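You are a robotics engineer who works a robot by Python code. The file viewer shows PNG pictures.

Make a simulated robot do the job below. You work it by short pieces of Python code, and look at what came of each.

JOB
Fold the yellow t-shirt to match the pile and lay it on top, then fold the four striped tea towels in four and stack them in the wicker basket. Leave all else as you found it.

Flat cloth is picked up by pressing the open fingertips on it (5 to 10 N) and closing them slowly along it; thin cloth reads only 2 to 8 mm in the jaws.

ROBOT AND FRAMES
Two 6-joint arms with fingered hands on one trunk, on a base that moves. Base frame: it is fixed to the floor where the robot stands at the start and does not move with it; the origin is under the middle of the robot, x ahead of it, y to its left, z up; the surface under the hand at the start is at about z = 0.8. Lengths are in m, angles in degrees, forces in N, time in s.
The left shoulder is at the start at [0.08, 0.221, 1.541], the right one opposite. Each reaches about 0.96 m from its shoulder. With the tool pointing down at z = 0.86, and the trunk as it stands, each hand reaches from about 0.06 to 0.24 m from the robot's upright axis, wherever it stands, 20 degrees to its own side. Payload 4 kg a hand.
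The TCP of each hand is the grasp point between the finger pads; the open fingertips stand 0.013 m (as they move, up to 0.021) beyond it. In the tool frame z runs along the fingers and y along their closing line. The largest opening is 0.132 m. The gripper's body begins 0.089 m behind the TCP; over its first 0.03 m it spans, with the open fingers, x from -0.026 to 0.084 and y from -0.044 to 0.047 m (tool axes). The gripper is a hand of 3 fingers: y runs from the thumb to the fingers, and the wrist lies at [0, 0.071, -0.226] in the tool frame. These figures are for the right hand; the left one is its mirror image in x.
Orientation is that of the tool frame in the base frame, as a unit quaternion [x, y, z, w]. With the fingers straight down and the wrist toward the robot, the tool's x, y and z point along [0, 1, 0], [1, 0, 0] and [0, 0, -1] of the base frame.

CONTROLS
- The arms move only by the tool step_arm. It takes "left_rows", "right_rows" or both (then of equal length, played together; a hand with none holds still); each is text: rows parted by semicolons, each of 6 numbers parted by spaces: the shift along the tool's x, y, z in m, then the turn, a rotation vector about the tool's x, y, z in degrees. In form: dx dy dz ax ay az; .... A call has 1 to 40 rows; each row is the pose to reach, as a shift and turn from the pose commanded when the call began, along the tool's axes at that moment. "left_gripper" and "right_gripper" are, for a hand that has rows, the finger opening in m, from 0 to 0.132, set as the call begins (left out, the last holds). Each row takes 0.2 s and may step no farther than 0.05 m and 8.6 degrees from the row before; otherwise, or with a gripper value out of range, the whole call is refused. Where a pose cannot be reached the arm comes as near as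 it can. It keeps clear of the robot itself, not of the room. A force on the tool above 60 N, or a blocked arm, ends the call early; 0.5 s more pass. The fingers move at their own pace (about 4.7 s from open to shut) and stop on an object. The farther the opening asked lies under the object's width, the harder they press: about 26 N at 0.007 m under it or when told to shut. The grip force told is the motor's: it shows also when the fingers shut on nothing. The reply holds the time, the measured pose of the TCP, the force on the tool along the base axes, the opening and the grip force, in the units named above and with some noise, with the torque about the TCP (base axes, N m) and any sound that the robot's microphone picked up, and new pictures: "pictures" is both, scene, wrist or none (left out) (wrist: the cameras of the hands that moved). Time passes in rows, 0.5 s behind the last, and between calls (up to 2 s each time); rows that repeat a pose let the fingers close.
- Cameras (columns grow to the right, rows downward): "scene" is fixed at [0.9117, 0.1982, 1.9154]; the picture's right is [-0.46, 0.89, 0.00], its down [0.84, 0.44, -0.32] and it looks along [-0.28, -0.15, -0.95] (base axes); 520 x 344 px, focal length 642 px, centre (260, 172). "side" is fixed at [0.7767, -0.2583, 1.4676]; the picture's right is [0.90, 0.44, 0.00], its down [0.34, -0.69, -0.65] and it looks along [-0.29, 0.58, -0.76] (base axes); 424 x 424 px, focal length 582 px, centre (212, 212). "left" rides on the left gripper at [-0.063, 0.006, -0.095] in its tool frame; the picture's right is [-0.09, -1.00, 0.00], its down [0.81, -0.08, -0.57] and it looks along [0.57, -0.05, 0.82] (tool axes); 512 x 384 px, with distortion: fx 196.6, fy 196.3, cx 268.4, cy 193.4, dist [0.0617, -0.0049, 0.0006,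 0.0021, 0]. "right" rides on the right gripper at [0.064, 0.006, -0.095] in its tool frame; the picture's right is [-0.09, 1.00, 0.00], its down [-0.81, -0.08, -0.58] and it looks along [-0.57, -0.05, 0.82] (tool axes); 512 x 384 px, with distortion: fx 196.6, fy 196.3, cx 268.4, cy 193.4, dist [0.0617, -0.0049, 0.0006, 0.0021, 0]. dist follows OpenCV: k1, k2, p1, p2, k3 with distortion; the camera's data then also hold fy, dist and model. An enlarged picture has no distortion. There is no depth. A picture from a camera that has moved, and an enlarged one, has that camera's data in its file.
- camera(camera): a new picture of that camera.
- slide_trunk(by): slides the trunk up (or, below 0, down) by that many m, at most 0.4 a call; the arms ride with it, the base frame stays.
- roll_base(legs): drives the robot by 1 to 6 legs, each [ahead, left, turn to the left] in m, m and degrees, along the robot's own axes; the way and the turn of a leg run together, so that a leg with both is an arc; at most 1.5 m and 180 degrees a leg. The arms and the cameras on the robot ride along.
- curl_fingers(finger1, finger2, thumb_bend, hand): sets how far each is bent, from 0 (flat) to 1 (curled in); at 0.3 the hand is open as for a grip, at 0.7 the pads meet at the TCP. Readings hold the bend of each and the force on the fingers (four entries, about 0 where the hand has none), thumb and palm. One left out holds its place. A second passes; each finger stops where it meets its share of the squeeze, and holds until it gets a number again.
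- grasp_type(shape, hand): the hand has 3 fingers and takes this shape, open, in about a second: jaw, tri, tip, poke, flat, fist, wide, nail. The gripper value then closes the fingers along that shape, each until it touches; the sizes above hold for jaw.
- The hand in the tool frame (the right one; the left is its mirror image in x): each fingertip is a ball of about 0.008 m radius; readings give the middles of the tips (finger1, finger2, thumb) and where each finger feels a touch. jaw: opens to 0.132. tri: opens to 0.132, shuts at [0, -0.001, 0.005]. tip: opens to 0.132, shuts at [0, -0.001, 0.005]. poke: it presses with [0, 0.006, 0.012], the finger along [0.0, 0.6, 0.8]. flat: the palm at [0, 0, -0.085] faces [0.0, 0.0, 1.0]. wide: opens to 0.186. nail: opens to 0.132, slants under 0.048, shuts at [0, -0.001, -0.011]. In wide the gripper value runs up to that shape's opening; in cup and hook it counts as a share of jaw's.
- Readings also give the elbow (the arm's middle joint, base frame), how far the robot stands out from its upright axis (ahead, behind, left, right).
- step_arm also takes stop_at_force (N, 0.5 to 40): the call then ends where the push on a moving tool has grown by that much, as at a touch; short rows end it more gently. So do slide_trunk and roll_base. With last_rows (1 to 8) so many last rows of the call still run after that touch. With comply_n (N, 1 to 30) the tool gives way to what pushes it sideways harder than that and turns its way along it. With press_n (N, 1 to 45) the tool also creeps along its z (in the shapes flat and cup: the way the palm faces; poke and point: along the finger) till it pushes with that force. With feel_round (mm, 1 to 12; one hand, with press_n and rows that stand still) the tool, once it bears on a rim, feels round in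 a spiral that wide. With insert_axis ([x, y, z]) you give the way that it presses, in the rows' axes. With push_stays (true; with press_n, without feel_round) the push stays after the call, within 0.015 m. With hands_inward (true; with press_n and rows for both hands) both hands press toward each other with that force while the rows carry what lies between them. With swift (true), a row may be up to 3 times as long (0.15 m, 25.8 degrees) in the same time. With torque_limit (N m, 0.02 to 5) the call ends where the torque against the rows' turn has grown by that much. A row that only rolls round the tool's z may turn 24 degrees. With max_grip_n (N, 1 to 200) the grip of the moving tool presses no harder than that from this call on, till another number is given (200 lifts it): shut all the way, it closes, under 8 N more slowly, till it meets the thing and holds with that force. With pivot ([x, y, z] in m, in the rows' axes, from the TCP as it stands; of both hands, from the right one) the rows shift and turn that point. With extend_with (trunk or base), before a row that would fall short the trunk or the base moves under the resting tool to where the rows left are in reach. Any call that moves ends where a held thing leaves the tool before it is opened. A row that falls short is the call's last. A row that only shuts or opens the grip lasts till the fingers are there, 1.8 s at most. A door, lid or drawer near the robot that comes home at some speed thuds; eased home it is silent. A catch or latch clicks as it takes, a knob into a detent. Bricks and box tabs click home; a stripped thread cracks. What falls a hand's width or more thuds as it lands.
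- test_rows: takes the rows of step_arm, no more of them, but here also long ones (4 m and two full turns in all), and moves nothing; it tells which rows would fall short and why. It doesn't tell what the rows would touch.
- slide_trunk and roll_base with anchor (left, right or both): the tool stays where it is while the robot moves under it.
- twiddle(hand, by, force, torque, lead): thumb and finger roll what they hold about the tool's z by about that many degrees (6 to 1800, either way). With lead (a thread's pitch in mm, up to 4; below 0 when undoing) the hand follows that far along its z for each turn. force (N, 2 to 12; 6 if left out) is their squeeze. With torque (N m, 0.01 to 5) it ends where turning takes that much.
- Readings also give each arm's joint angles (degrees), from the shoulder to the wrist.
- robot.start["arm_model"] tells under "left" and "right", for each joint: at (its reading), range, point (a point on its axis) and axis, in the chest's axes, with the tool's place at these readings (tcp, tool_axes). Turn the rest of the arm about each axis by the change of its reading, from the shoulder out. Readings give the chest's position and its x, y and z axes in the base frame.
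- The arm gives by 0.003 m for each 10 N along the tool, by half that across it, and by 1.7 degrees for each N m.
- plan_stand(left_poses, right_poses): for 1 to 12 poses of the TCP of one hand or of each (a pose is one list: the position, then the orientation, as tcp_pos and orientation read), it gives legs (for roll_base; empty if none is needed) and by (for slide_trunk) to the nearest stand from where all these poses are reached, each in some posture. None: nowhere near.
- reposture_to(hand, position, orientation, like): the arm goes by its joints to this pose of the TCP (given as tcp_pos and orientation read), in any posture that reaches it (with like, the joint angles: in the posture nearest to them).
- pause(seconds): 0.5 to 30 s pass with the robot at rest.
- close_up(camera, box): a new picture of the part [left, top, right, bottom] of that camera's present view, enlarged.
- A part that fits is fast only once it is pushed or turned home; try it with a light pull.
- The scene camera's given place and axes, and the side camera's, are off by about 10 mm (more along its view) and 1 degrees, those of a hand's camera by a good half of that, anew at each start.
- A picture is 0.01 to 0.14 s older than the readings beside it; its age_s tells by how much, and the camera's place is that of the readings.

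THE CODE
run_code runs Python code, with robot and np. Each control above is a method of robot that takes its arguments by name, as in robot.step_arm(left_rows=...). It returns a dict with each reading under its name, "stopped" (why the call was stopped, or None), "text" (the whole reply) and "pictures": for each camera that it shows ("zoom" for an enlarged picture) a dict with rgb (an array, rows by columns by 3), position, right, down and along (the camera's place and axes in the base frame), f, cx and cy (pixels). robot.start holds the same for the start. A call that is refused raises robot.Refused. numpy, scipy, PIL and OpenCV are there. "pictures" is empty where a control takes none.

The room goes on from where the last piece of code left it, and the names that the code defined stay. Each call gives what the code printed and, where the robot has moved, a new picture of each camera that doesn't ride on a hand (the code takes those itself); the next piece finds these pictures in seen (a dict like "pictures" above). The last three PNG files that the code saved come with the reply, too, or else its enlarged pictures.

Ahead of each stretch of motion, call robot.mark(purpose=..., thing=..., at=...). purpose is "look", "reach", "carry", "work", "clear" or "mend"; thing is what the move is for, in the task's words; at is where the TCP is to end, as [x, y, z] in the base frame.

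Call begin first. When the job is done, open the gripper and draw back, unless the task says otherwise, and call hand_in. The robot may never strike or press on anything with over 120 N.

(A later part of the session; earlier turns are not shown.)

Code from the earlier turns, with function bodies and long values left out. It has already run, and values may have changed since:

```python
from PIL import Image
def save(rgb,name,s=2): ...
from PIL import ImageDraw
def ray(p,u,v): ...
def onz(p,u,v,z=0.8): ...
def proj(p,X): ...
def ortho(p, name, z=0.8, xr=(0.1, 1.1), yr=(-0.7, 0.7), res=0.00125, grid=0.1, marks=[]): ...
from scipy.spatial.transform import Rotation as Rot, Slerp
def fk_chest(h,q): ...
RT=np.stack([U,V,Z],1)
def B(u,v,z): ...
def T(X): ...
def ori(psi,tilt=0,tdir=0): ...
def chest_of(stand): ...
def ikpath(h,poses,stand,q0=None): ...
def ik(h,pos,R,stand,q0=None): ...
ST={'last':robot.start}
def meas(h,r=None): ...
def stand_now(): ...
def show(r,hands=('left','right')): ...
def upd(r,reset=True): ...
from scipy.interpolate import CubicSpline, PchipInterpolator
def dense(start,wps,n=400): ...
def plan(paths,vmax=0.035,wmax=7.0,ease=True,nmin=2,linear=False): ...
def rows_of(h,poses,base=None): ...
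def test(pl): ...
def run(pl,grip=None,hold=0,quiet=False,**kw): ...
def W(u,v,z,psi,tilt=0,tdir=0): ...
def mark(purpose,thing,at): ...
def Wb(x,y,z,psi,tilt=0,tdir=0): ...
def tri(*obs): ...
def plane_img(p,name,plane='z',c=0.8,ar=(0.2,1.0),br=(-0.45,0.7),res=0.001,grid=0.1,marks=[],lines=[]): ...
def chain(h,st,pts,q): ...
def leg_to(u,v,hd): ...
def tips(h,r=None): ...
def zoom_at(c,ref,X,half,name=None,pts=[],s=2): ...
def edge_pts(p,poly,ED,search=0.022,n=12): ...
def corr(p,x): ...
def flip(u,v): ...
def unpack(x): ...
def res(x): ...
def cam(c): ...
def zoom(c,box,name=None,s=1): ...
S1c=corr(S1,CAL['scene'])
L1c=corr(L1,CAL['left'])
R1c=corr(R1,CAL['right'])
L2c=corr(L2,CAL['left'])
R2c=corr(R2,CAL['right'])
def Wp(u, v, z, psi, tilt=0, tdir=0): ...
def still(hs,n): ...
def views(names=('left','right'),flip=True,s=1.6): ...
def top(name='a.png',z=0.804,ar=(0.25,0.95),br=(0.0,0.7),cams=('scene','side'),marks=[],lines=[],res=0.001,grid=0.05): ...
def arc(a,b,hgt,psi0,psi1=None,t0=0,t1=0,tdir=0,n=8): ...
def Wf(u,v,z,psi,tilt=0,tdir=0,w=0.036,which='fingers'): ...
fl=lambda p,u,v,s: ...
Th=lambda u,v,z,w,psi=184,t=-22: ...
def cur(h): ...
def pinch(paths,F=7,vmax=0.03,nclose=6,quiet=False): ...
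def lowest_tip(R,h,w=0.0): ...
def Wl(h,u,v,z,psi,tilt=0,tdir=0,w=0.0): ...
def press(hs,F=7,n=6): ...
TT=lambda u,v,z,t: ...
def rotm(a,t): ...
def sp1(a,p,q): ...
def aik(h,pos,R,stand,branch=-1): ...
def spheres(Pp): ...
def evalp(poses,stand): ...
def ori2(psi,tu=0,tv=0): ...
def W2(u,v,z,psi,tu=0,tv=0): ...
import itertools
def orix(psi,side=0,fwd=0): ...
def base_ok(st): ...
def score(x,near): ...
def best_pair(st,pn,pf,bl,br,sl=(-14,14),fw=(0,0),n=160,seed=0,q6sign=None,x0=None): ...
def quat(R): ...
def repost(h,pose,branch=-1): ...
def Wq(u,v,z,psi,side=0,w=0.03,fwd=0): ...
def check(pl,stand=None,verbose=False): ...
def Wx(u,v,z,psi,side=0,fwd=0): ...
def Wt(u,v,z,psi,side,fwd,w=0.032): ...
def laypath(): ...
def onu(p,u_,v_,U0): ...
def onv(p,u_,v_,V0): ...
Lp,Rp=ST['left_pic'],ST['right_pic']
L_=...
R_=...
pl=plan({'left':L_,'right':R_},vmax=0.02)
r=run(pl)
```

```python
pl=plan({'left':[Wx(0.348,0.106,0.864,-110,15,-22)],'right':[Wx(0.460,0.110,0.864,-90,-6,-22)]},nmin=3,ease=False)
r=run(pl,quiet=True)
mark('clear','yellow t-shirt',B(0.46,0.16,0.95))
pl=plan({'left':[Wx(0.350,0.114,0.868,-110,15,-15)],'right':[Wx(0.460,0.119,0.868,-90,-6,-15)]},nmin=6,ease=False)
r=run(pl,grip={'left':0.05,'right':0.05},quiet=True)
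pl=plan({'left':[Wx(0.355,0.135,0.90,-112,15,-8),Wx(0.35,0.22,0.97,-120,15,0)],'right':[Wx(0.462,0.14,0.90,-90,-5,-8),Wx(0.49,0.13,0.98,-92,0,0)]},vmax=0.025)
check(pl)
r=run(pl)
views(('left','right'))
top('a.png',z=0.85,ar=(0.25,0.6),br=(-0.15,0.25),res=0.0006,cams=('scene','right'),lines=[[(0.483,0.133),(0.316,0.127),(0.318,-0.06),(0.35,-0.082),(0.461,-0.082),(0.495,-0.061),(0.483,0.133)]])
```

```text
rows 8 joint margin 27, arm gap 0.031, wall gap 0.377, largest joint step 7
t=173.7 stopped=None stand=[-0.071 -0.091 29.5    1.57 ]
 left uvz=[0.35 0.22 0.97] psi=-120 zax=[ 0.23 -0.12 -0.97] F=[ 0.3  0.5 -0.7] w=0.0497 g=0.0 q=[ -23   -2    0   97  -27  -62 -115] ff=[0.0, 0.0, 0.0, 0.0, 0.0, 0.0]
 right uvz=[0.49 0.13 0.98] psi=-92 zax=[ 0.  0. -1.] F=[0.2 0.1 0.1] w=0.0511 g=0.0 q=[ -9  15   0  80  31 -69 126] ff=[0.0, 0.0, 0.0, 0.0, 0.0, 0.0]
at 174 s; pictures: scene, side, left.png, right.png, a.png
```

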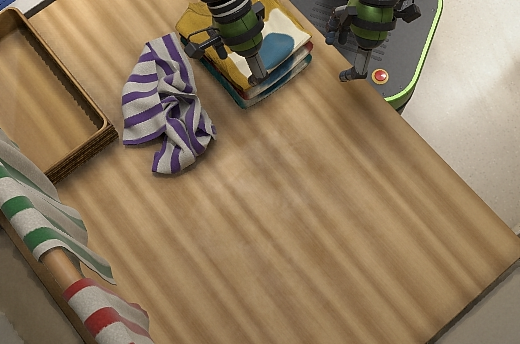

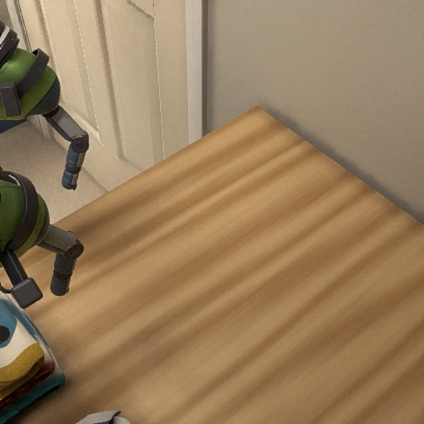

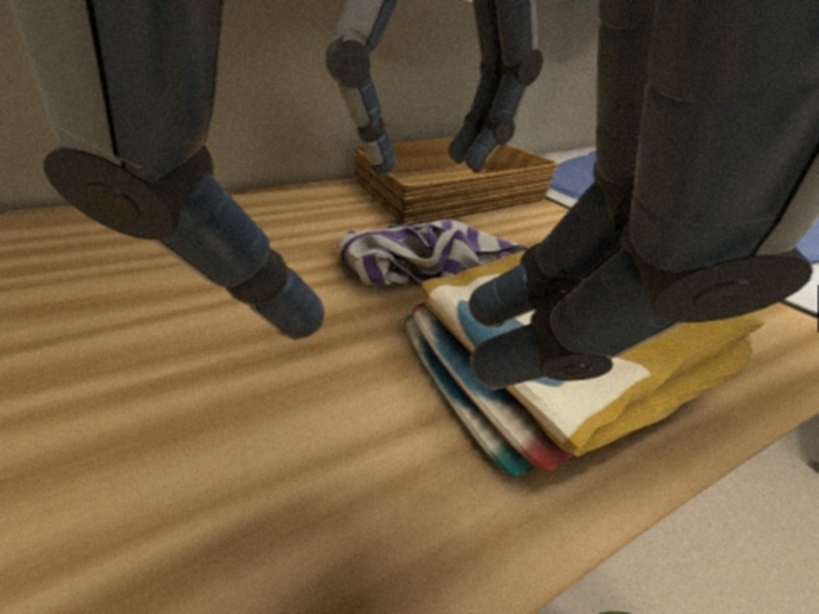

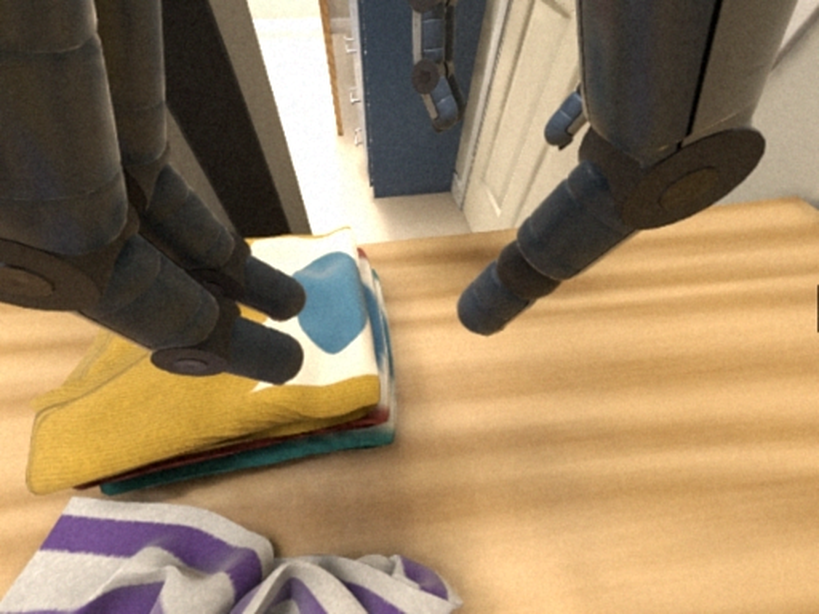

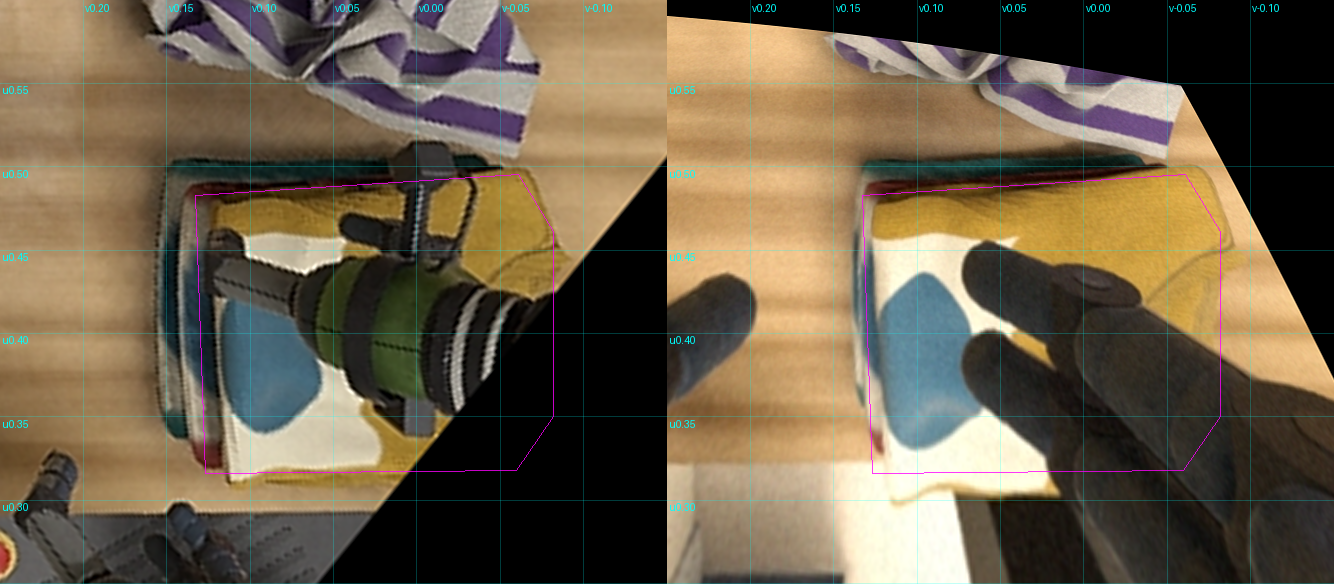

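```python
zs=zoom('scene',[10,215,130,330],'a.png',2.4)
a=plane_img(R1c,None,'u',0.84,(1.0,1.4),(-0.35,0.7),0.0008,0.05); b=plane_img(R2c,None,'u',0.84,(1.0,1.4),(-0.35,0.7),0.0008,0.05)
im=Image.new('RGB',(a.width,a.height*2)); im.paste(a,(0,0)); im.paste(b,(0,a.height)); im.save('b.png')
a=plane_img(L1c,None,'u',0.84,(1.0,1.4),(-0.35,0.7),0.0008,0.05); b=plane_img(L2c,None,'u',0.84,(1.0,1.4),(-0.35,0.7),0.0008,0.05)
im=Image.new('RGB',(a.width,a.height*2)); im.paste(a,(0,0)); im.paste(b,(0,a.height)); im.save('c.png')
print([np.round(T(p['position']),3) for p in (zs,R1c,R2c,L1c,L2c)])
```

```text
[array([0.766, 0.538, 1.921]), array([ 0.449, -0.045,  1.163]), array([0.451, 0.045, 1.163]), array([0.273, 0.353, 1.165]), array([0.448, 0.48 , 1.166])]
at 174 s; pictures: a.png, b.png, c.png
```

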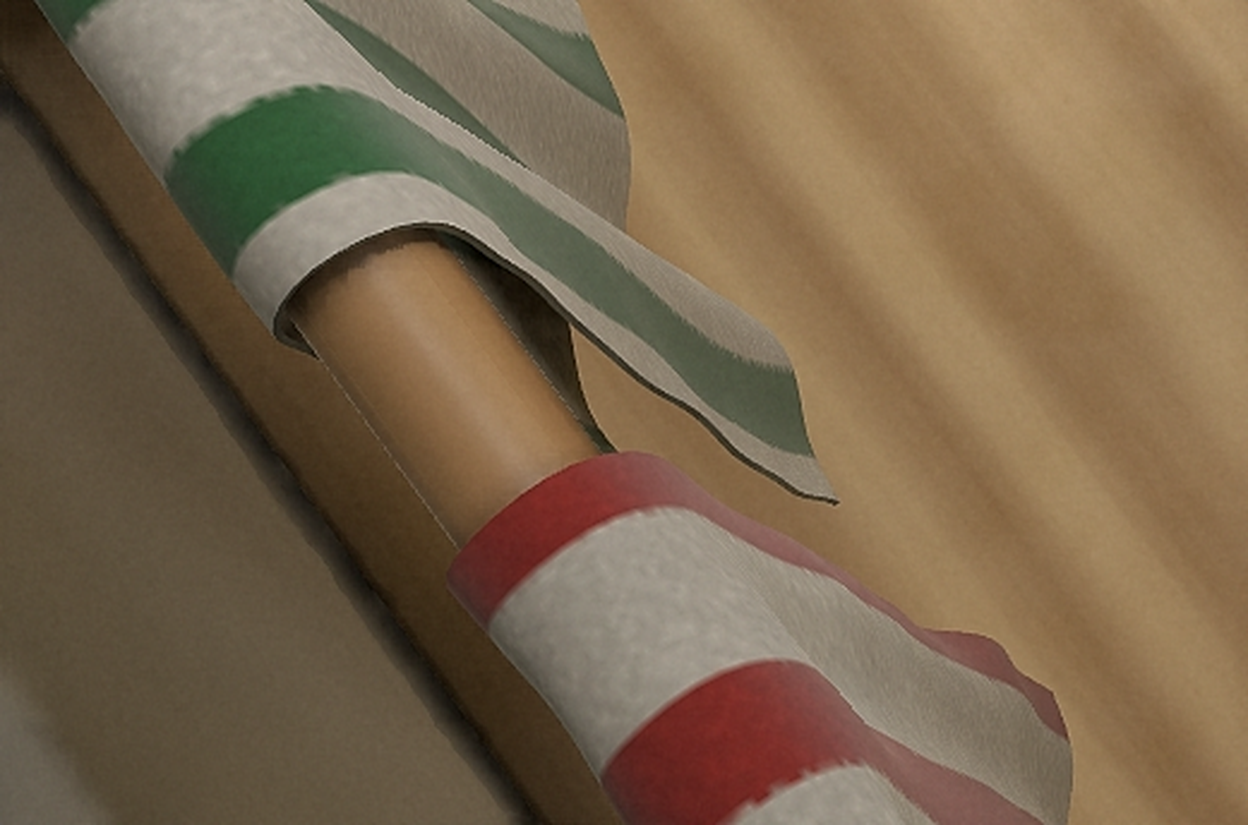

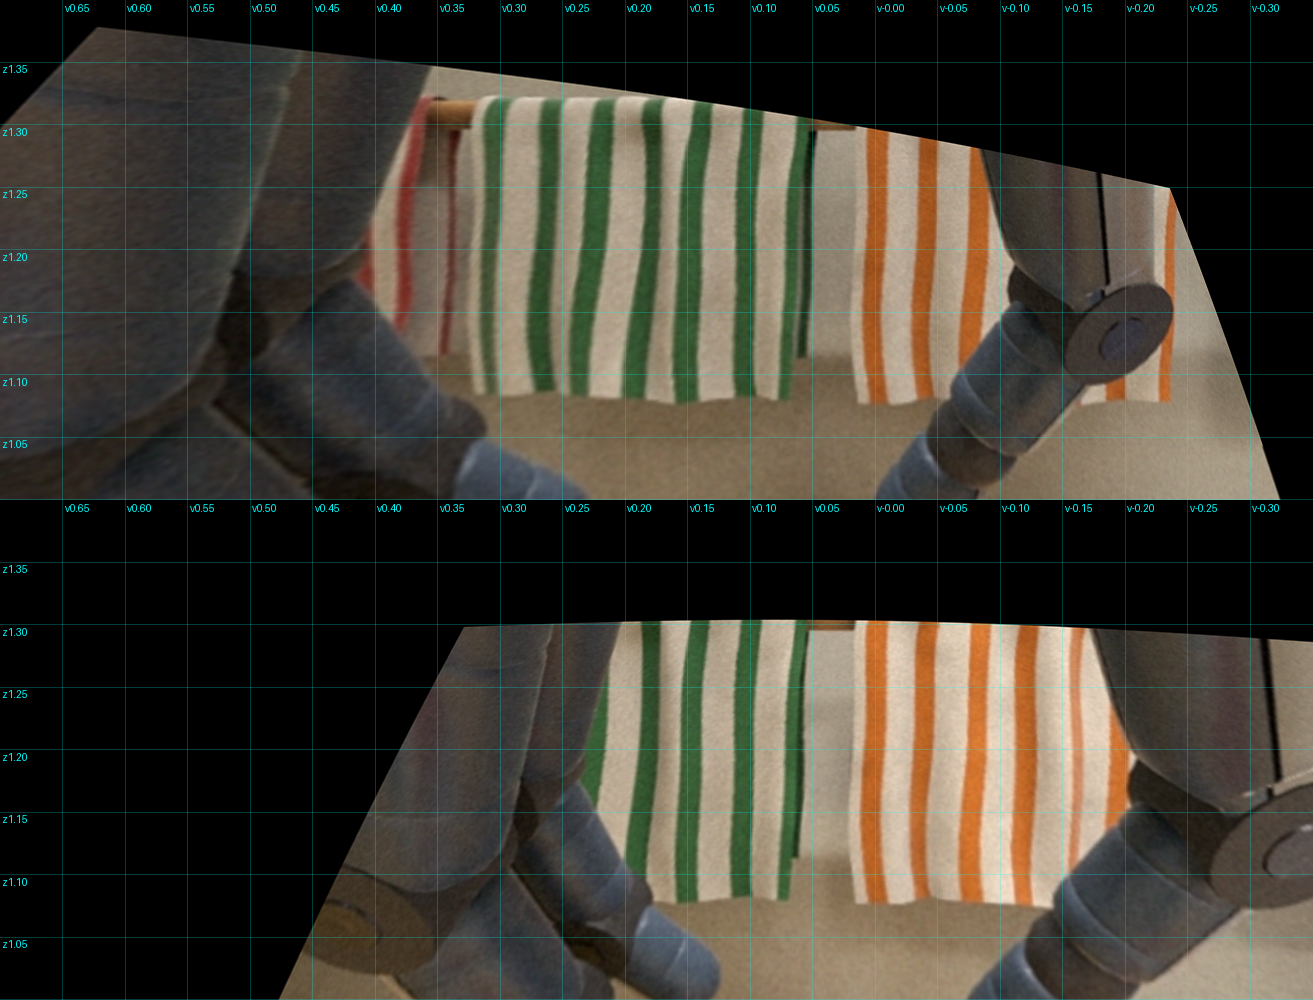

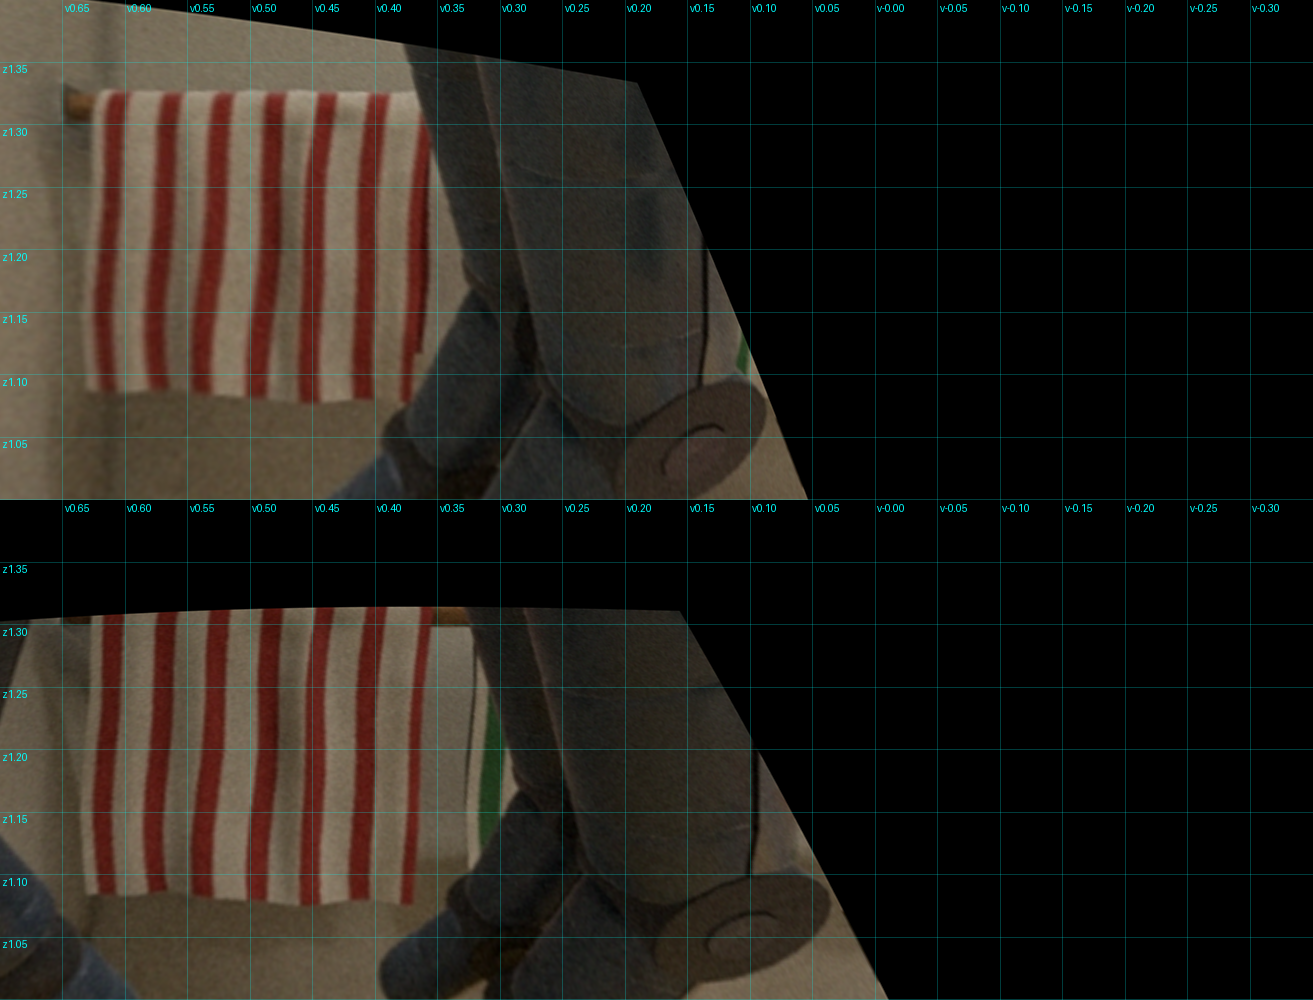

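```python
for uv in [(317,357),(450,540),(462,258),(590,440)]: print(T(onz(zs,uv[0]/2.4,uv[1]/2.4,1.313)))
print('basket rim',tri((R2c,*flip(505,575)),(S1c,108,124)),tri((R2c,*flip(838,540)),(S1c,10,9)))
zb=zoom('scene',[0,0,130,200],'a.png',2.4)
for nm,uv in dict(nl=(497,568),fl=(480,436),fr=(695,418),nr=(836,535)).items(): print(nm,T(onz(R2c,*flip(*uv),0.875)))
for nm,uv in dict(nl=(497,626),nr=(822,590),fl_in=(490,468),fr_in=(688,452)).items(): print(nm,T(onz(R2c,*flip(*uv),0.803 if len(nm)==2 else 0.81)))
RU,RZ=0.852,1.313
def Wr(v,d,psi,tilt=55,tv=0):
    """tips d from the rail's axis, along the approach that leans tilt from straight down"""
    R=RT@Rot.from_euler('y',-tilt,degrees=True).as_matrix()@Rot.from_euler('x',tv,degrees=True).as_matrix()@RT.T@ori(psi)
    a=B(np.sin(np.radians(tilt)),0,-np.cos(np.radians(tilt)))
    return (B(RU,v,RZ)-a*d-R[:,2]*0.0045,R)
print(np.round(RT.T@Wr(0,0,180)[1],2))
for nm,vc in (('orange',-0.117),('green',0.19),('red',0.493)):
  out=[]
  for su,sv,hd,tilt,pR in itertools.product((0.08,0.14,0.2),(-0.05,0.03,0.11,0.19,0.25,0.3),(-30,-20,-10,0,10,20),(50,60),(-170,-160)):
    st=(su,sv,hd,1.585)
    if base_ok(st)<0: continue
    e=[evalp({'left':Wr(vc+0.095,d,-175,tilt),'right':Wr(vc-0.095,d,pR,tilt)},st) for d in (0,0.1)]
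    m_=min(min(x[0],abs(x[3]['left'][5])-12,abs(x[3]['right'][5])-12) for x in e)
    if e[0][3]['left'][6]<0 and e[0][3]['right'][6]>0: out.append((round(m_),st,tilt,pR,round(e[0][1],3),round(e[0][2],3),np.round(e[0][3]['left']).astype(int),np.round(e[0][3]['right']).astype(int)))
  out.sort(key=lambda o:-o[0]); print(nm)
  for o in out[:6]: print('  ',o)
```

```text
[0.864 0.322 1.313]
[0.864 0.354 1.313]
[0.842 0.323 1.313]
[0.842 0.355 1.313]
basket rim (array([0.711, 0.022, 0.863]), [0.0003, 0.0003]) (array([ 0.721, -0.292,  0.86 ]), [0.0004, 0.0004])
nl [0.709 0.029 0.875]
fl [0.935 0.029 0.875]
fr [ 0.936 -0.283  0.875]
nr [ 0.713 -0.28   0.875]
nl [0.709 0.032 0.803]
nr [ 0.715 -0.288  0.803]
fl_in [0.949 0.017 0.81 ]
fr_in [ 0.947 -0.288  0.81 ]
[[-0.   -0.57  0.82]
 [-1.    0.   -0.  ]
 [-0.   -0.82 -0.57]]
orange
   (36, (0.14, 0.25, -20, 1.585), 50, -160, np.float64(0.073), np.float64(0.094), array([ -33,   34,    0,   80,  -74,  -60, -115]), array([  7,  32,   0,  85,  59, -48, 115]))
   (36, (0.14, 0.25, -10, 1.585), 50, -160, np.float64(0.071), np.float64(0.094), array([ -42,   41,    0,   69,  -77,  -58, -110]), array([ 19,  27,   0,  93,  59, -51, 117]))
   (34, (0.08, 0.19, 0, 1.585), 50, -160, np.float64(0.076), np.float64(0.094), array([ -43,   47,    0,   57,  -77,  -48, -105]), array([ 23,  27,   0,  94,  53, -47, 121]))
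   (34, (0.08, 0.25, -10, 1.585), 50, -160, np.float64(0.073), np.float64(0.094), array([ -38,   48,    0,   55,  -79,  -53, -103]), array([ 16,  35,   0,  80,  61, -46, 113]))
   (33, (0.14, 0.19, -20, 1.585), 50, -160, np.float64(0.076), np.float64(0.094), array([ -30,   27,    0,   92,  -69,  -58, -122]), array([  1,  28,   0,  91,  52, -45, 121]))
   (33, (0.14, 0.25, -10, 1.585), 60, -160, np.float64(0.068), np.float64(0.098), array([-43,  38,   0,  67, -91, -55, -97]), array([ 20,  23,   0,  92,  74, -45, 101]))
green
   (18, (0.08, 0.3, 0, 1.585), 50, -160, np.float64(0.076), np.float64(0.084), array([ -27,   28,    0,   91,  -50,  -41, -134]), array([  1,  21,   0, 103,  22, -38, 146]))
   (14, (0.08, 0.25, 10, 1.585), 50, -160, np.float64(0.076), np.float64(0.094), array([ -32,   31,    0,   86,  -45,  -36, -137]), array([  7,  16,   0, 111,  15, -40, 153]))
   (14, (0.14, 0.3, 0, 1.585), 50, -160, np.float64(0.076), np.float64(0.084), array([ -31,   21,    0,  102,  -50,  -46, -136]), array([  1,  13,   0, 115,  21, -42, 148]))
   (13, (0.08, 0.25, -20, 1.585), 50, -160, np.float64(0.076), np.float64(0.094), array([  -1,   14,    0,  112,  -36,  -43, -148]), array([-26,  32,   0,  84,  14, -29, 152]))
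   (13, (0.08, 0.25, -10, 1.585), 50, -160, np.float64(0.076), np.float64(0.094), array([ -12,   20,    0,  104,  -40,  -42, -144]), array([-16,  26,   0,  94,  13, -33, 154]))
   (13, (0.08, 0.25, 0, 1.585), 50, -160, np.float64(0.076), np.float64(0.094), array([ -22,   25,    0,   96,  -43,  -39, -141]), array([ -5,  21,   0, 103,  13, -37, 154]))
red
at 174 s; pictures: a.png
```

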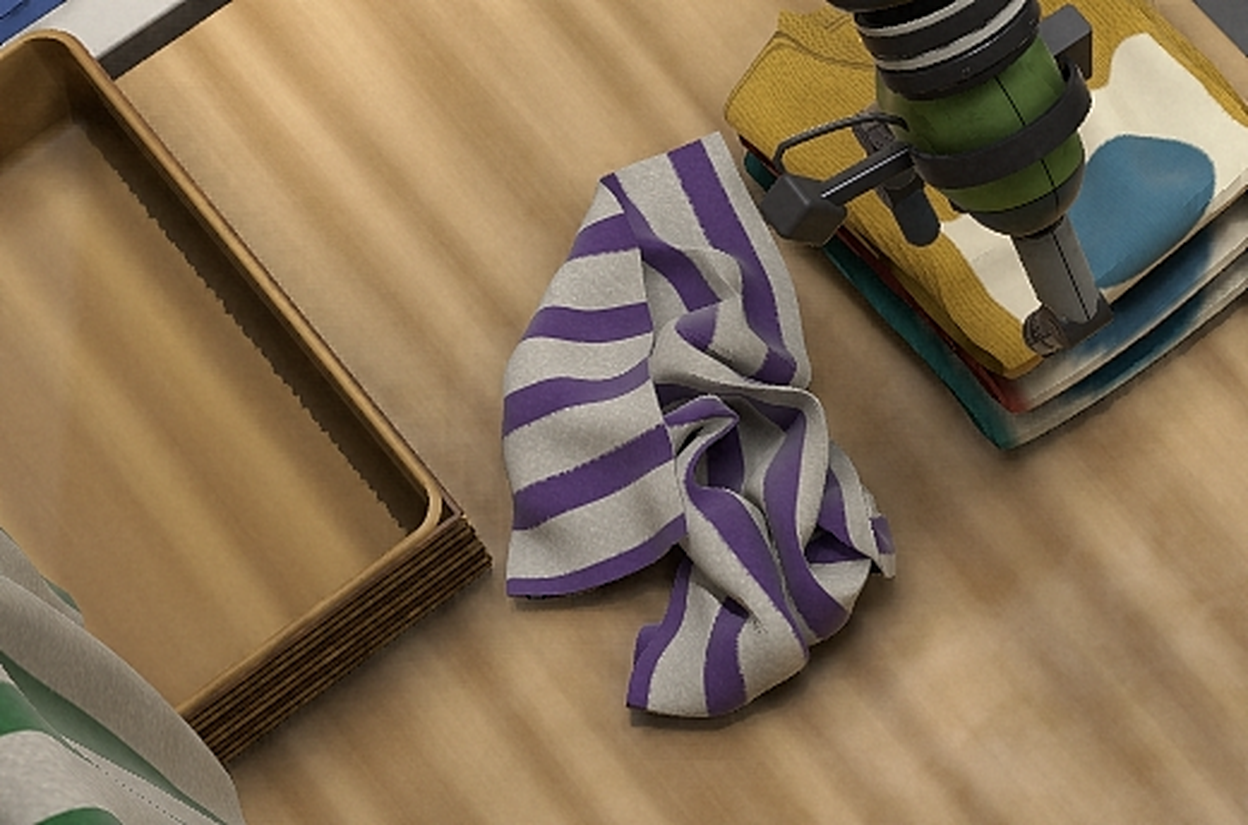

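```python
RU=0.853
def in_tool(p,r_,h,u_,v_,xp):
    P0,R_=meas(h,r_); o,d=ray(p,u_,v_); o=R_.T@(o-P0); d=R_.T@d; return o+d*(xp-o[0])/d[0]
Rp=cam('right')
print('open 0.05: thumb knuckle',in_tool(Rp,ST['last'],'right',*fl(Rp,690,185,1.6)[1:],0.011),'finger knuckle',in_tool(Rp,ST['last'],'right',*fl(Rp,20,282,1.6)[1:],0.023))
print('shut 0.009: thumb knuckle',in_tool(Rp,ST['last'],'right',*fl(Rp,590,218,1.6)[1:],0.011),'finger knuckle',in_tool(Rp,ST['last'],'right',*fl(Rp,100,290,1.6)[1:],0.023),'dip',in_tool(Rp,ST['last'],'right',*fl(Rp,252,358,1.6)[1:],0.021))
def stage(poses,stands,top_=4,need=None):
    out=[]
    for st in stands:
        if base_ok(st)<0: continue
        e=[evalp({'left':a,'right':b},st) for a,b in poses]
        m_=min(min(x[0],abs(x[3]['left'][5])-12,abs(x[3]['right'][5])-12) for x in e); g=min(x[1] for x in e); wl=min(x[2] for x in e)
        if need and not all(need(x[3]) for x in e): continue
        out.append((round(min(m_,(g+0.03)*500)),st,round(m_),round(float(g),3),round(float(wl),3)))
    out.sort(key=lambda o:-o[0])
    for o in out[:top_]: print('  ',o)
for nm,vc,hs in (('orange',-0.117,0.105),('green',0.19,0.105),('red',0.485,0.10)):
    print(nm); stage([(Wr(vc+hs,d,0,62),Wr(vc-hs,d,0,62)) for d in (-0.003,0.1)],[(a,b,c,1.585) for a in (0.0,0.04,0.08,0.12) for b in (-0.04,0.03,0.11,0.19,0.25,0.29) for c in (-20,-10,0,10,20)])
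print('lay + midline')
lay=[(W(0.71,0.455,1.04,0,55),W(0.71,0.245,1.04,0,55)),(W(0.47,0.455,0.825,0,35),W(0.47,0.245,0.825,0,35))]
mid=[(Wq(0.49,0.35,0.812,-105,8),Wq(0.67,0.35,0.812,-88,-4))]
S_=[(a,b,c,z) for a in (0.0,0.05,0.1,0.14) for b in (0.1,0.16,0.22,0.28) for c in (0,10,20,30) for z in (1.42,1.5,1.585)]
stage(lay,S_); print(); stage(mid,S_); print(); stage(lay+mid,S_)
print('basket')
bk=[(W(0.905,-0.04,1.02,-180,35),W(0.905,-0.22,1.02,-165,35)),(W(0.80,-0.04,0.84,-180,5),W(0.80,-0.22,0.84,-165,5))]
stage(bk,[(a,b,c,z) for a in (0.12,0.16,0.2) for b in (-0.04,0.02,0.08,0.14) for c in (-30,-20,-10,0) for z in (1.40,1.45,1.5)],6,need=lambda Q:Q['left'][6]<0 and Q['right'][6]>0)
```

```text
open 0.05: thumb knuckle [ 0.011 -0.054 -0.049] finger knuckle [ 0.023  0.051 -0.049]
shut 0.009: thumb knuckle [ 0.011 -0.04  -0.044] finger knuckle [ 0.023  0.044 -0.046] dip [ 0.021  0.033 -0.016]
orange
   (8, (0.0, 0.19, -10, 1.585), 8, 0.026, 0.094)
   (5, (0.0, 0.11, -10, 1.585), 5, 0.026, 0.094)
   (5, (0.0, 0.19, -20, 1.585), 5, 0.026, 0.094)
   (5, (0.04, 0.25, -20, 1.585), 5, 0.026, 0.094)
green
   (5, (0.0, -0.04, 10, 1.585), 5, 0.026, 0.094)
   (1, (0.0, -0.04, 0, 1.585), 1, 0.026, 0.094)
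   (1, (0.0, 0.03, 10, 1.585), 1, 0.026, 0.094)
   (1, (0.0, 0.19, 0, 1.585), 1, 0.026, 0.094)
red
   (9, (0.08, 0.03, 20, 1.585), 9, 0.016, 0.009)
   (7, (0.0, 0.19, 10, 1.585), 7, 0.016, 0.009)
   (6, (0.0, 0.25, 10, 1.585), 6, 0.016, 0.009)
   (6, (0.04, 0.11, 20, 1.585), 6, 0.016, 0.009)
lay + midline
   (28, (0.0, 0.1, 20, 1.585), 33, 0.026, 0.139)
   (28, (0.0, 0.16, 10, 1.585), 37, 0.026, 0.139)
   (28, (0.0, 0.16, 20, 1.585), 33, 0.026, 0.139)
   (28, (0.0, 0.22, 0, 1.585), 35, 0.026, 0.139)

   (37, (0.14, 0.16, 30, 1.5), 37, 0.046, 0.193)
   (35, (0.1, 0.16, 30, 1.5), 36, 0.039, 0.193)
   (34, (0.14, 0.1, 30, 1.5), 34, 0.064, 0.193)
   (33, (0.14, 0.16, 20, 1.5), 33, 0.052, 0.193)

   (28, (0.14, 0.22, 30, 1.585), 28, 0.026, 0.139)
   (15, (0.05, 0.16, 30, 1.5), 15, 0.026, 0.139)
   (15, (0.05, 0.22, 30, 1.5), 15, 0.01, 0.139)
   (15, (0.14, 0.28, 0, 1.5), 15, 0.016, 0.065)
basket
   (32, (0.2, 0.14, 0, 1.4), 32, 0.066, 0.022)
   (31, (0.16, 0.14, -10, 1.4), 31, 0.066, 0.022)
   (30, (0.2, 0.14, -20, 1.4), 30, 0.066, 0.022)
   (30, (0.2, 0.14, -10, 1.4), 30, 0.066, 0.022)
   (29, (0.2, 0.14, -10, 1.45), 29, 0.066, 0.022)
   (28, (0.16, 0.14, -20, 1.4), 28, 0.066, 0.022)
at 174 s; pictures: none, as the robot has not moved
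```

```python
for nm,vc,hs in (('orange',-0.117,0.105),('green',0.19,0.105),('red',0.485,0.10)):
    print(nm); stage([(Wr(vc+hs,d,0,65),Wr(vc-hs,d,0,65)) for d in (-0.003,0.06)]+[(W(0.62,vc+hs,1.37,0,88),W(0.62,vc-hs,1.37,0,88))],[(a,b,c,1.585) for a in (-0.12,-0.08,-0.04,0.0,0.04) for b in (-0.1,-0.04,0.03,0.11,0.19,0.25,0.29) for c in (-10,0,10,20,30)],5)
```

```text
orange
   (21, (-0.08, -0.1, 0, 1.585), 21, 0.026, 0.094)
   (19, (-0.04, 0.11, -10, 1.585), 19, 0.026, 0.094)
   (17, (0.0, 0.19, -10, 1.585), 17, 0.026, 0.094)
   (15, (-0.04, -0.1, 0, 1.585), 15, 0.026, 0.094)
   (15, (-0.04, -0.04, 0, 1.585), 15, 0.026, 0.094)
green
   (22, (-0.08, 0.19, 0, 1.585), 22, 0.026, 0.094)
   (19, (-0.04, -0.04, 10, 1.585), 19, 0.026, 0.094)
   (17, (0.0, -0.1, 10, 1.585), 17, 0.026, 0.094)
   (16, (-0.08, 0.25, 0, 1.585), 16, 0.026, 0.094)
   (16, (-0.04, 0.19, 0, 1.585), 16, 0.026, 0.094)
red
   (20, (-0.04, 0.25, 10, 1.585), 20, 0.016, 0.009)
   (17, (0.0, 0.19, 10, 1.585), 17, 0.016, 0.009)
   (15, (0.0, 0.25, 10, 1.585), 15, 0.016, 0.009)
   (14, (0.04, 0.11, 20, 1.585), 14, 0.016, 0.009)
   (13, (0.0, 0.19, 20, 1.585), 13, 0.016, 0.009)
at 174 s; pictures: none, as the robot has not moved
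```

```python
def fk(h,q,stand=None):
    c,Rc=chest_of(stand or stand_now()); t,R,_=fk_chest(h,q); u_,_,vt=np.linalg.svd(R); return c+Rc@t,Rc@(u_@vt)
def jplan(paths,vmax=0.04,wmax=7.6,stand=None,start=None):
    """joint-space path through the way points; rows as poses"""
    stand=stand or stand_now(); hs=list(paths); K=len(paths[hs[0]]); M=200; D={}
    for h in hs:
        Q=np.array([aik(h,*p,stand)[0] for p in [(start or {}).get(h) or cur(h)]+paths[h]])
        d=np.maximum(np.abs(np.diff(Q,axis=0)).max(1),1e-3); D[h]=(Q,d)
    tk=np.r_[0,np.cumsum(np.max([D[h][1] for h in hs],0))]; ts=np.linspace(0,tk[-1],M); cost=np.zeros(M-1); F={}
    for h in hs:
        F[h]=PchipInterpolator(tk,D[h][0]) if K>1 else (lambda t,Q=D[h][0]:Q[0]+np.multiply.outer(np.asarray(t)/tk[-1],Q[1]-Q[0]))
        ps=[fk(h,q,stand) for q in F[h](ts)]
        c=[max(np.linalg.norm(a[0]-b[0])/vmax,np.degrees(np.arccos(np.clip((np.trace(a[1].T@b[1])-1)/2,-1,1)))/wmax) for a,b in zip(ps[:-1],ps[1:])]
        cost=np.maximum(cost,c); cost=np.maximum(cost,np.abs(np.diff(F[h](ts),axis=0)).max(1)/11)
    cum=np.r_[0,np.cumsum(cost)]; n=int(np.ceil(cum[-1]+2)); w=np.ones(n)
    if n>=4: w[0]=w[-1]=0.35; w[1]=w[-2]=0.75
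    tt=np.interp(np.cumsum(w)/w.sum()*cum[-1],cum,ts); out={}
    for h in hs:
        out[h]=[fk(h,q,stand) for q in F[h](tt)]; out[h][-1]=paths[h][-1]
    return out
def lowz(pl): return {h:(round(min(T(p)[2] for p,R in v),3),round(max(T(p)[0] for p,R in v),3)) for h,v in pl.items()}
mark('reach','orange striped tea towel',Wr(-0.222,0,0,65)[0])
r=upd(robot.roll_base(legs=[[0,0,-29.5]])); show(r)
pl=jplan({'left':[Wr(-0.012,0.075,0,65)],'right':[Wr(-0.222,0.075,0,65)]})
check(pl); test(pl); print(lowz(pl))
```

```text
t=175.8 stopped=None stand=[-0.067 -0.089 -0.6    1.57 ]
 left uvz=[ 0.448 -0.031  0.97 ] psi=-150 zax=[ 0.13 -0.22 -0.97] F=[0.5 0.6 0.8] w=0.0497 g=0.0 q=[ -23   -2    0   97  -27  -62 -115] ff=[0.0, 0.1, 0.0, 0.0, 0.1, 0.0]
 right uvz=[ 0.524 -0.178  0.98 ] psi=-122 zax=[ 0. -0. -1.] F=[ 0.5  0.1 -0.8] w=0.0507 g=0.0 q=[ -9  15   0  80  31 -69 126] ff=[0.0, 0.0, 0.0, 0.1, 0.0, 0.0]
rows 22 joint margin 15, arm gap 0.024, wall gap 0.165, largest joint step 7
every row is in reach
left fingertips at the last pose, as now bent (base frame): [[0.725, -0.337, 1.375], [0.734, -0.315, 1.375], [0.703, -0.314, 1.315]]
right fingertips at the last pose, as now bent (base frame): [[0.652, -0.508, 1.374], [0.643, -0.53, 1.374], [0.62, -0.508, 1.314]]
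{'left': (np.float64(0.974), np.float64(0.781)), 'right': (np.float64(0.984), np.float64(0.781))}
at 176 s; pictures: scene, side
```

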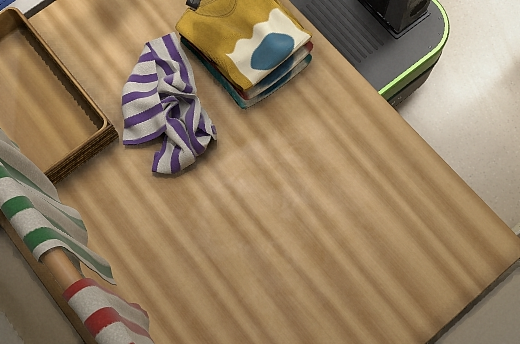

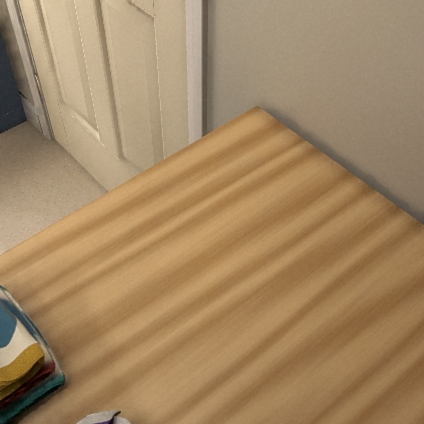

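```python
r=run(pl,grip={'left':0.046,'right':0.046})
def railview(h):
    p=cam(h); ST[h+'_pic']=p; s=2
    im=Image.fromarray(p['rgb']).resize((1024,768),Image.LANCZOS); dr=ImageDraw.Draw(im)
    v0=T(meas(h)[0])[1]; o=T(p['position']); a=np.arctan2(RZ-o[2],RU-o[0]); dd=np.hypot(RZ-o[2],RU-o[0])
    for sg in (1,-1):
        al=a+sg*(np.pi/2+np.arcsin(0.011/dd))
        pts=[proj(p,B(RU+0.011*np.cos(al),v,RZ+0.011*np.sin(al)))*s for v in np.arange(v0-0.25,v0+0.25,0.01)]
        for q_ in pts: dr.ellipse([q_[0]-1.5,q_[1]-1.5,q_[0]+1.5,q_[1]+1.5],fill=(255,0,255))
    im.save(h+'.png')
railview('left'); railview('right')
```

```text
t=180.9 stopped=None stand=[-0.067 -0.089 -0.5    1.57 ]
 left uvz=[ 0.781 -0.012  1.347] psi=-0 zax=[ 0.91 -0.   -0.42] F=[-0.9  2.4 -0.1] w=0.0461 g=0.1 q=[ -13   47    0   78   -6 -100   12] ff=[0.0, 0.1, 0.1, 0.1, 0.0, 0.1]
 right uvz=[ 0.782 -0.223  1.346] psi=1 zax=[ 0.9  -0.   -0.43] F=[ 0.9 -1.9 -2.5] w=0.0444 g=0.1 q=[  -9   46    0   80   -4 -101    7] ff=[0.0, 0.1, 0.0, 0.0, 0.0, 0.0]
at 181 s; pictures: scene, side, left.png, right.png
```

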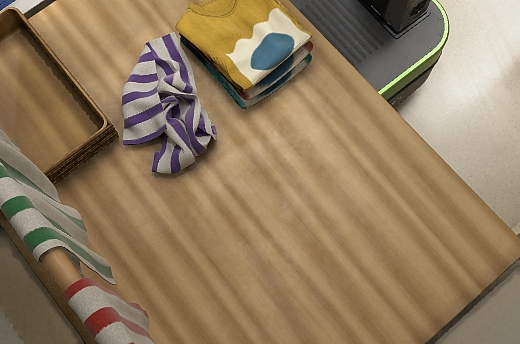

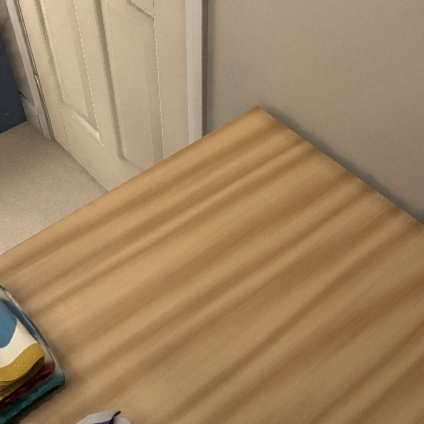

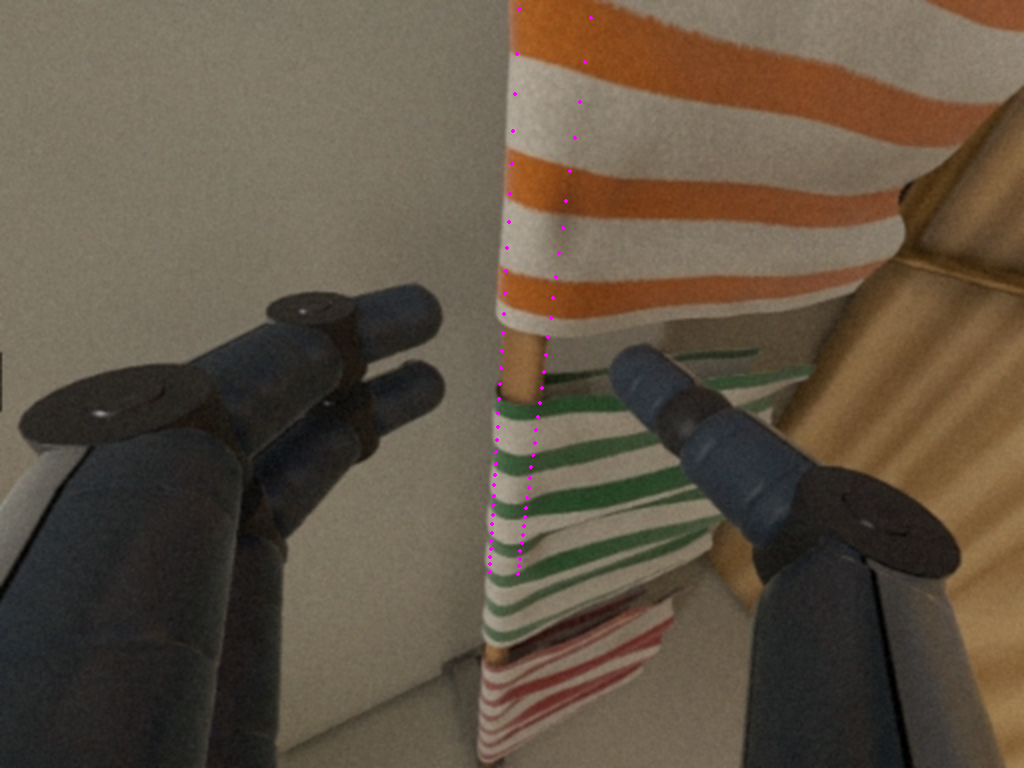

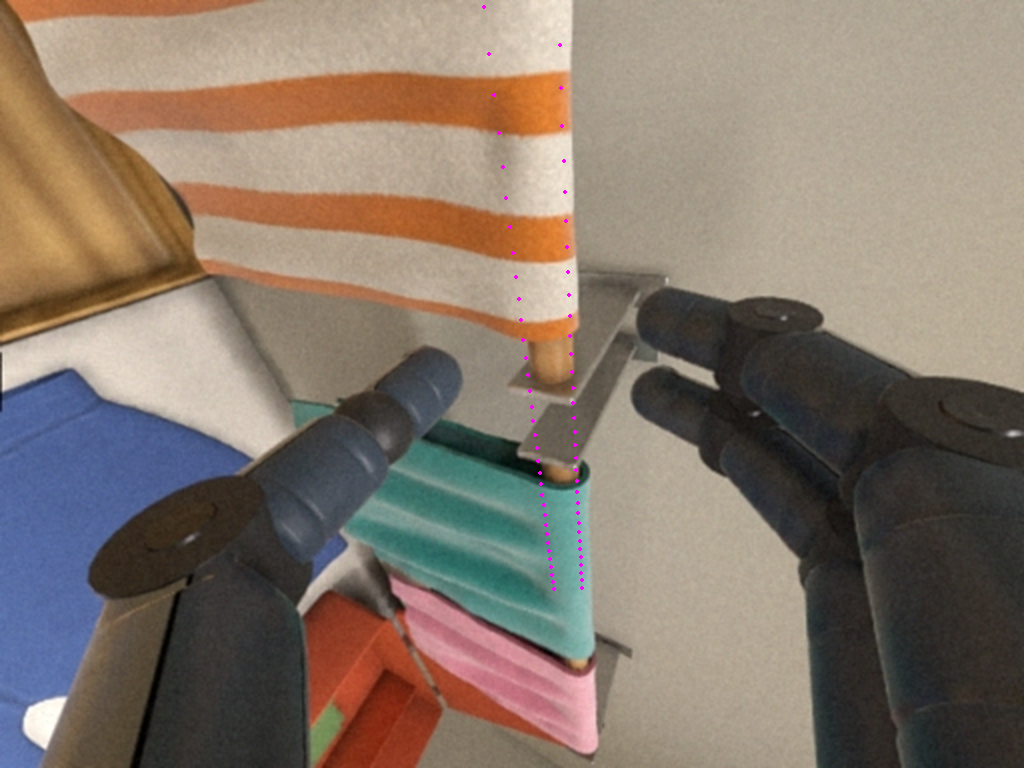

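```python
print(onu(ST['left_pic'],520/2,331/2,RU-0.012),onu(ST['right_pic'],548/2,338/2,RU-0.012))
pl=plan({'left':[Wr(-0.012,0.0,0,65)],'right':[Wr(-0.222,0.0,0,65)]},vmax=0.02)
r=run(pl)
r=run(still(('left','right'),6),grip={'left':0.0,'right':0.0},max_grip_n=9)
railview('left'); railview('right')
print([np.round(T(t)-[RU,0,RZ],4) for t in tips('left')+tips('right')])
```

```text
[0.841 0.009 1.322] [ 0.841 -0.246  1.319]
t=182.6 stopped=None stand=[-0.067 -0.089 -0.5    1.57 ]
 left uvz=[ 0.849 -0.011  1.315] psi=-0 zax=[ 0.91 -0.   -0.42] F=[-1.5  2.3  0.9] w=0.0461 g=0.1 q=[-12  56   0  54  -5 -85  12] ff=[0.1, 0.0, 0.0, 0.1, 0.0, 0.1]
 right uvz=[ 0.849 -0.222  1.315] psi=-0 zax=[ 0.91  0.   -0.42] F=[ 0.8 -1.2 -2.6] w=0.0444 g=0.1 q=[ -8  55   0  56  -3 -86   7] ff=[0.0, 0.0, 0.1, 0.0, 0.0, 0.0]
t=186.5 stopped=None stand=[-0.067 -0.089 -0.5    1.57 ]
 left uvz=[ 0.846 -0.011  1.317] psi=-0 zax=[ 0.91 -0.   -0.42] F=[-4.2  2.1  3.3] w=0.0181 g=7.8 q=[-12  57   0  53  -5 -85  12] ff=[0.0, 0.2, 0.0, 0.1, 0.1, 0.0]
 right uvz=[ 0.847 -0.221  1.317] psi=-0 zax=[ 0.91  0.   -0.42] F=[-2.8 -1.1 -1.1] w=0.0153 g=5.2 q=[ -8  55   0  56  -3 -86   7] ff=[0.3, 0.3, 0.0, 0.1, 0.1, 0.0]
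[array([ 0.005, -0.023,  0.016]), array([0.004, 0.002, 0.017]), array([-0.011, -0.011, -0.013]), array([ 0.005, -0.209,  0.015]), array([ 0.006, -0.234,  0.015]), array([-0.009, -0.221, -0.014])]
at 189 s; pictures: scene, side, left.png, right.png
```

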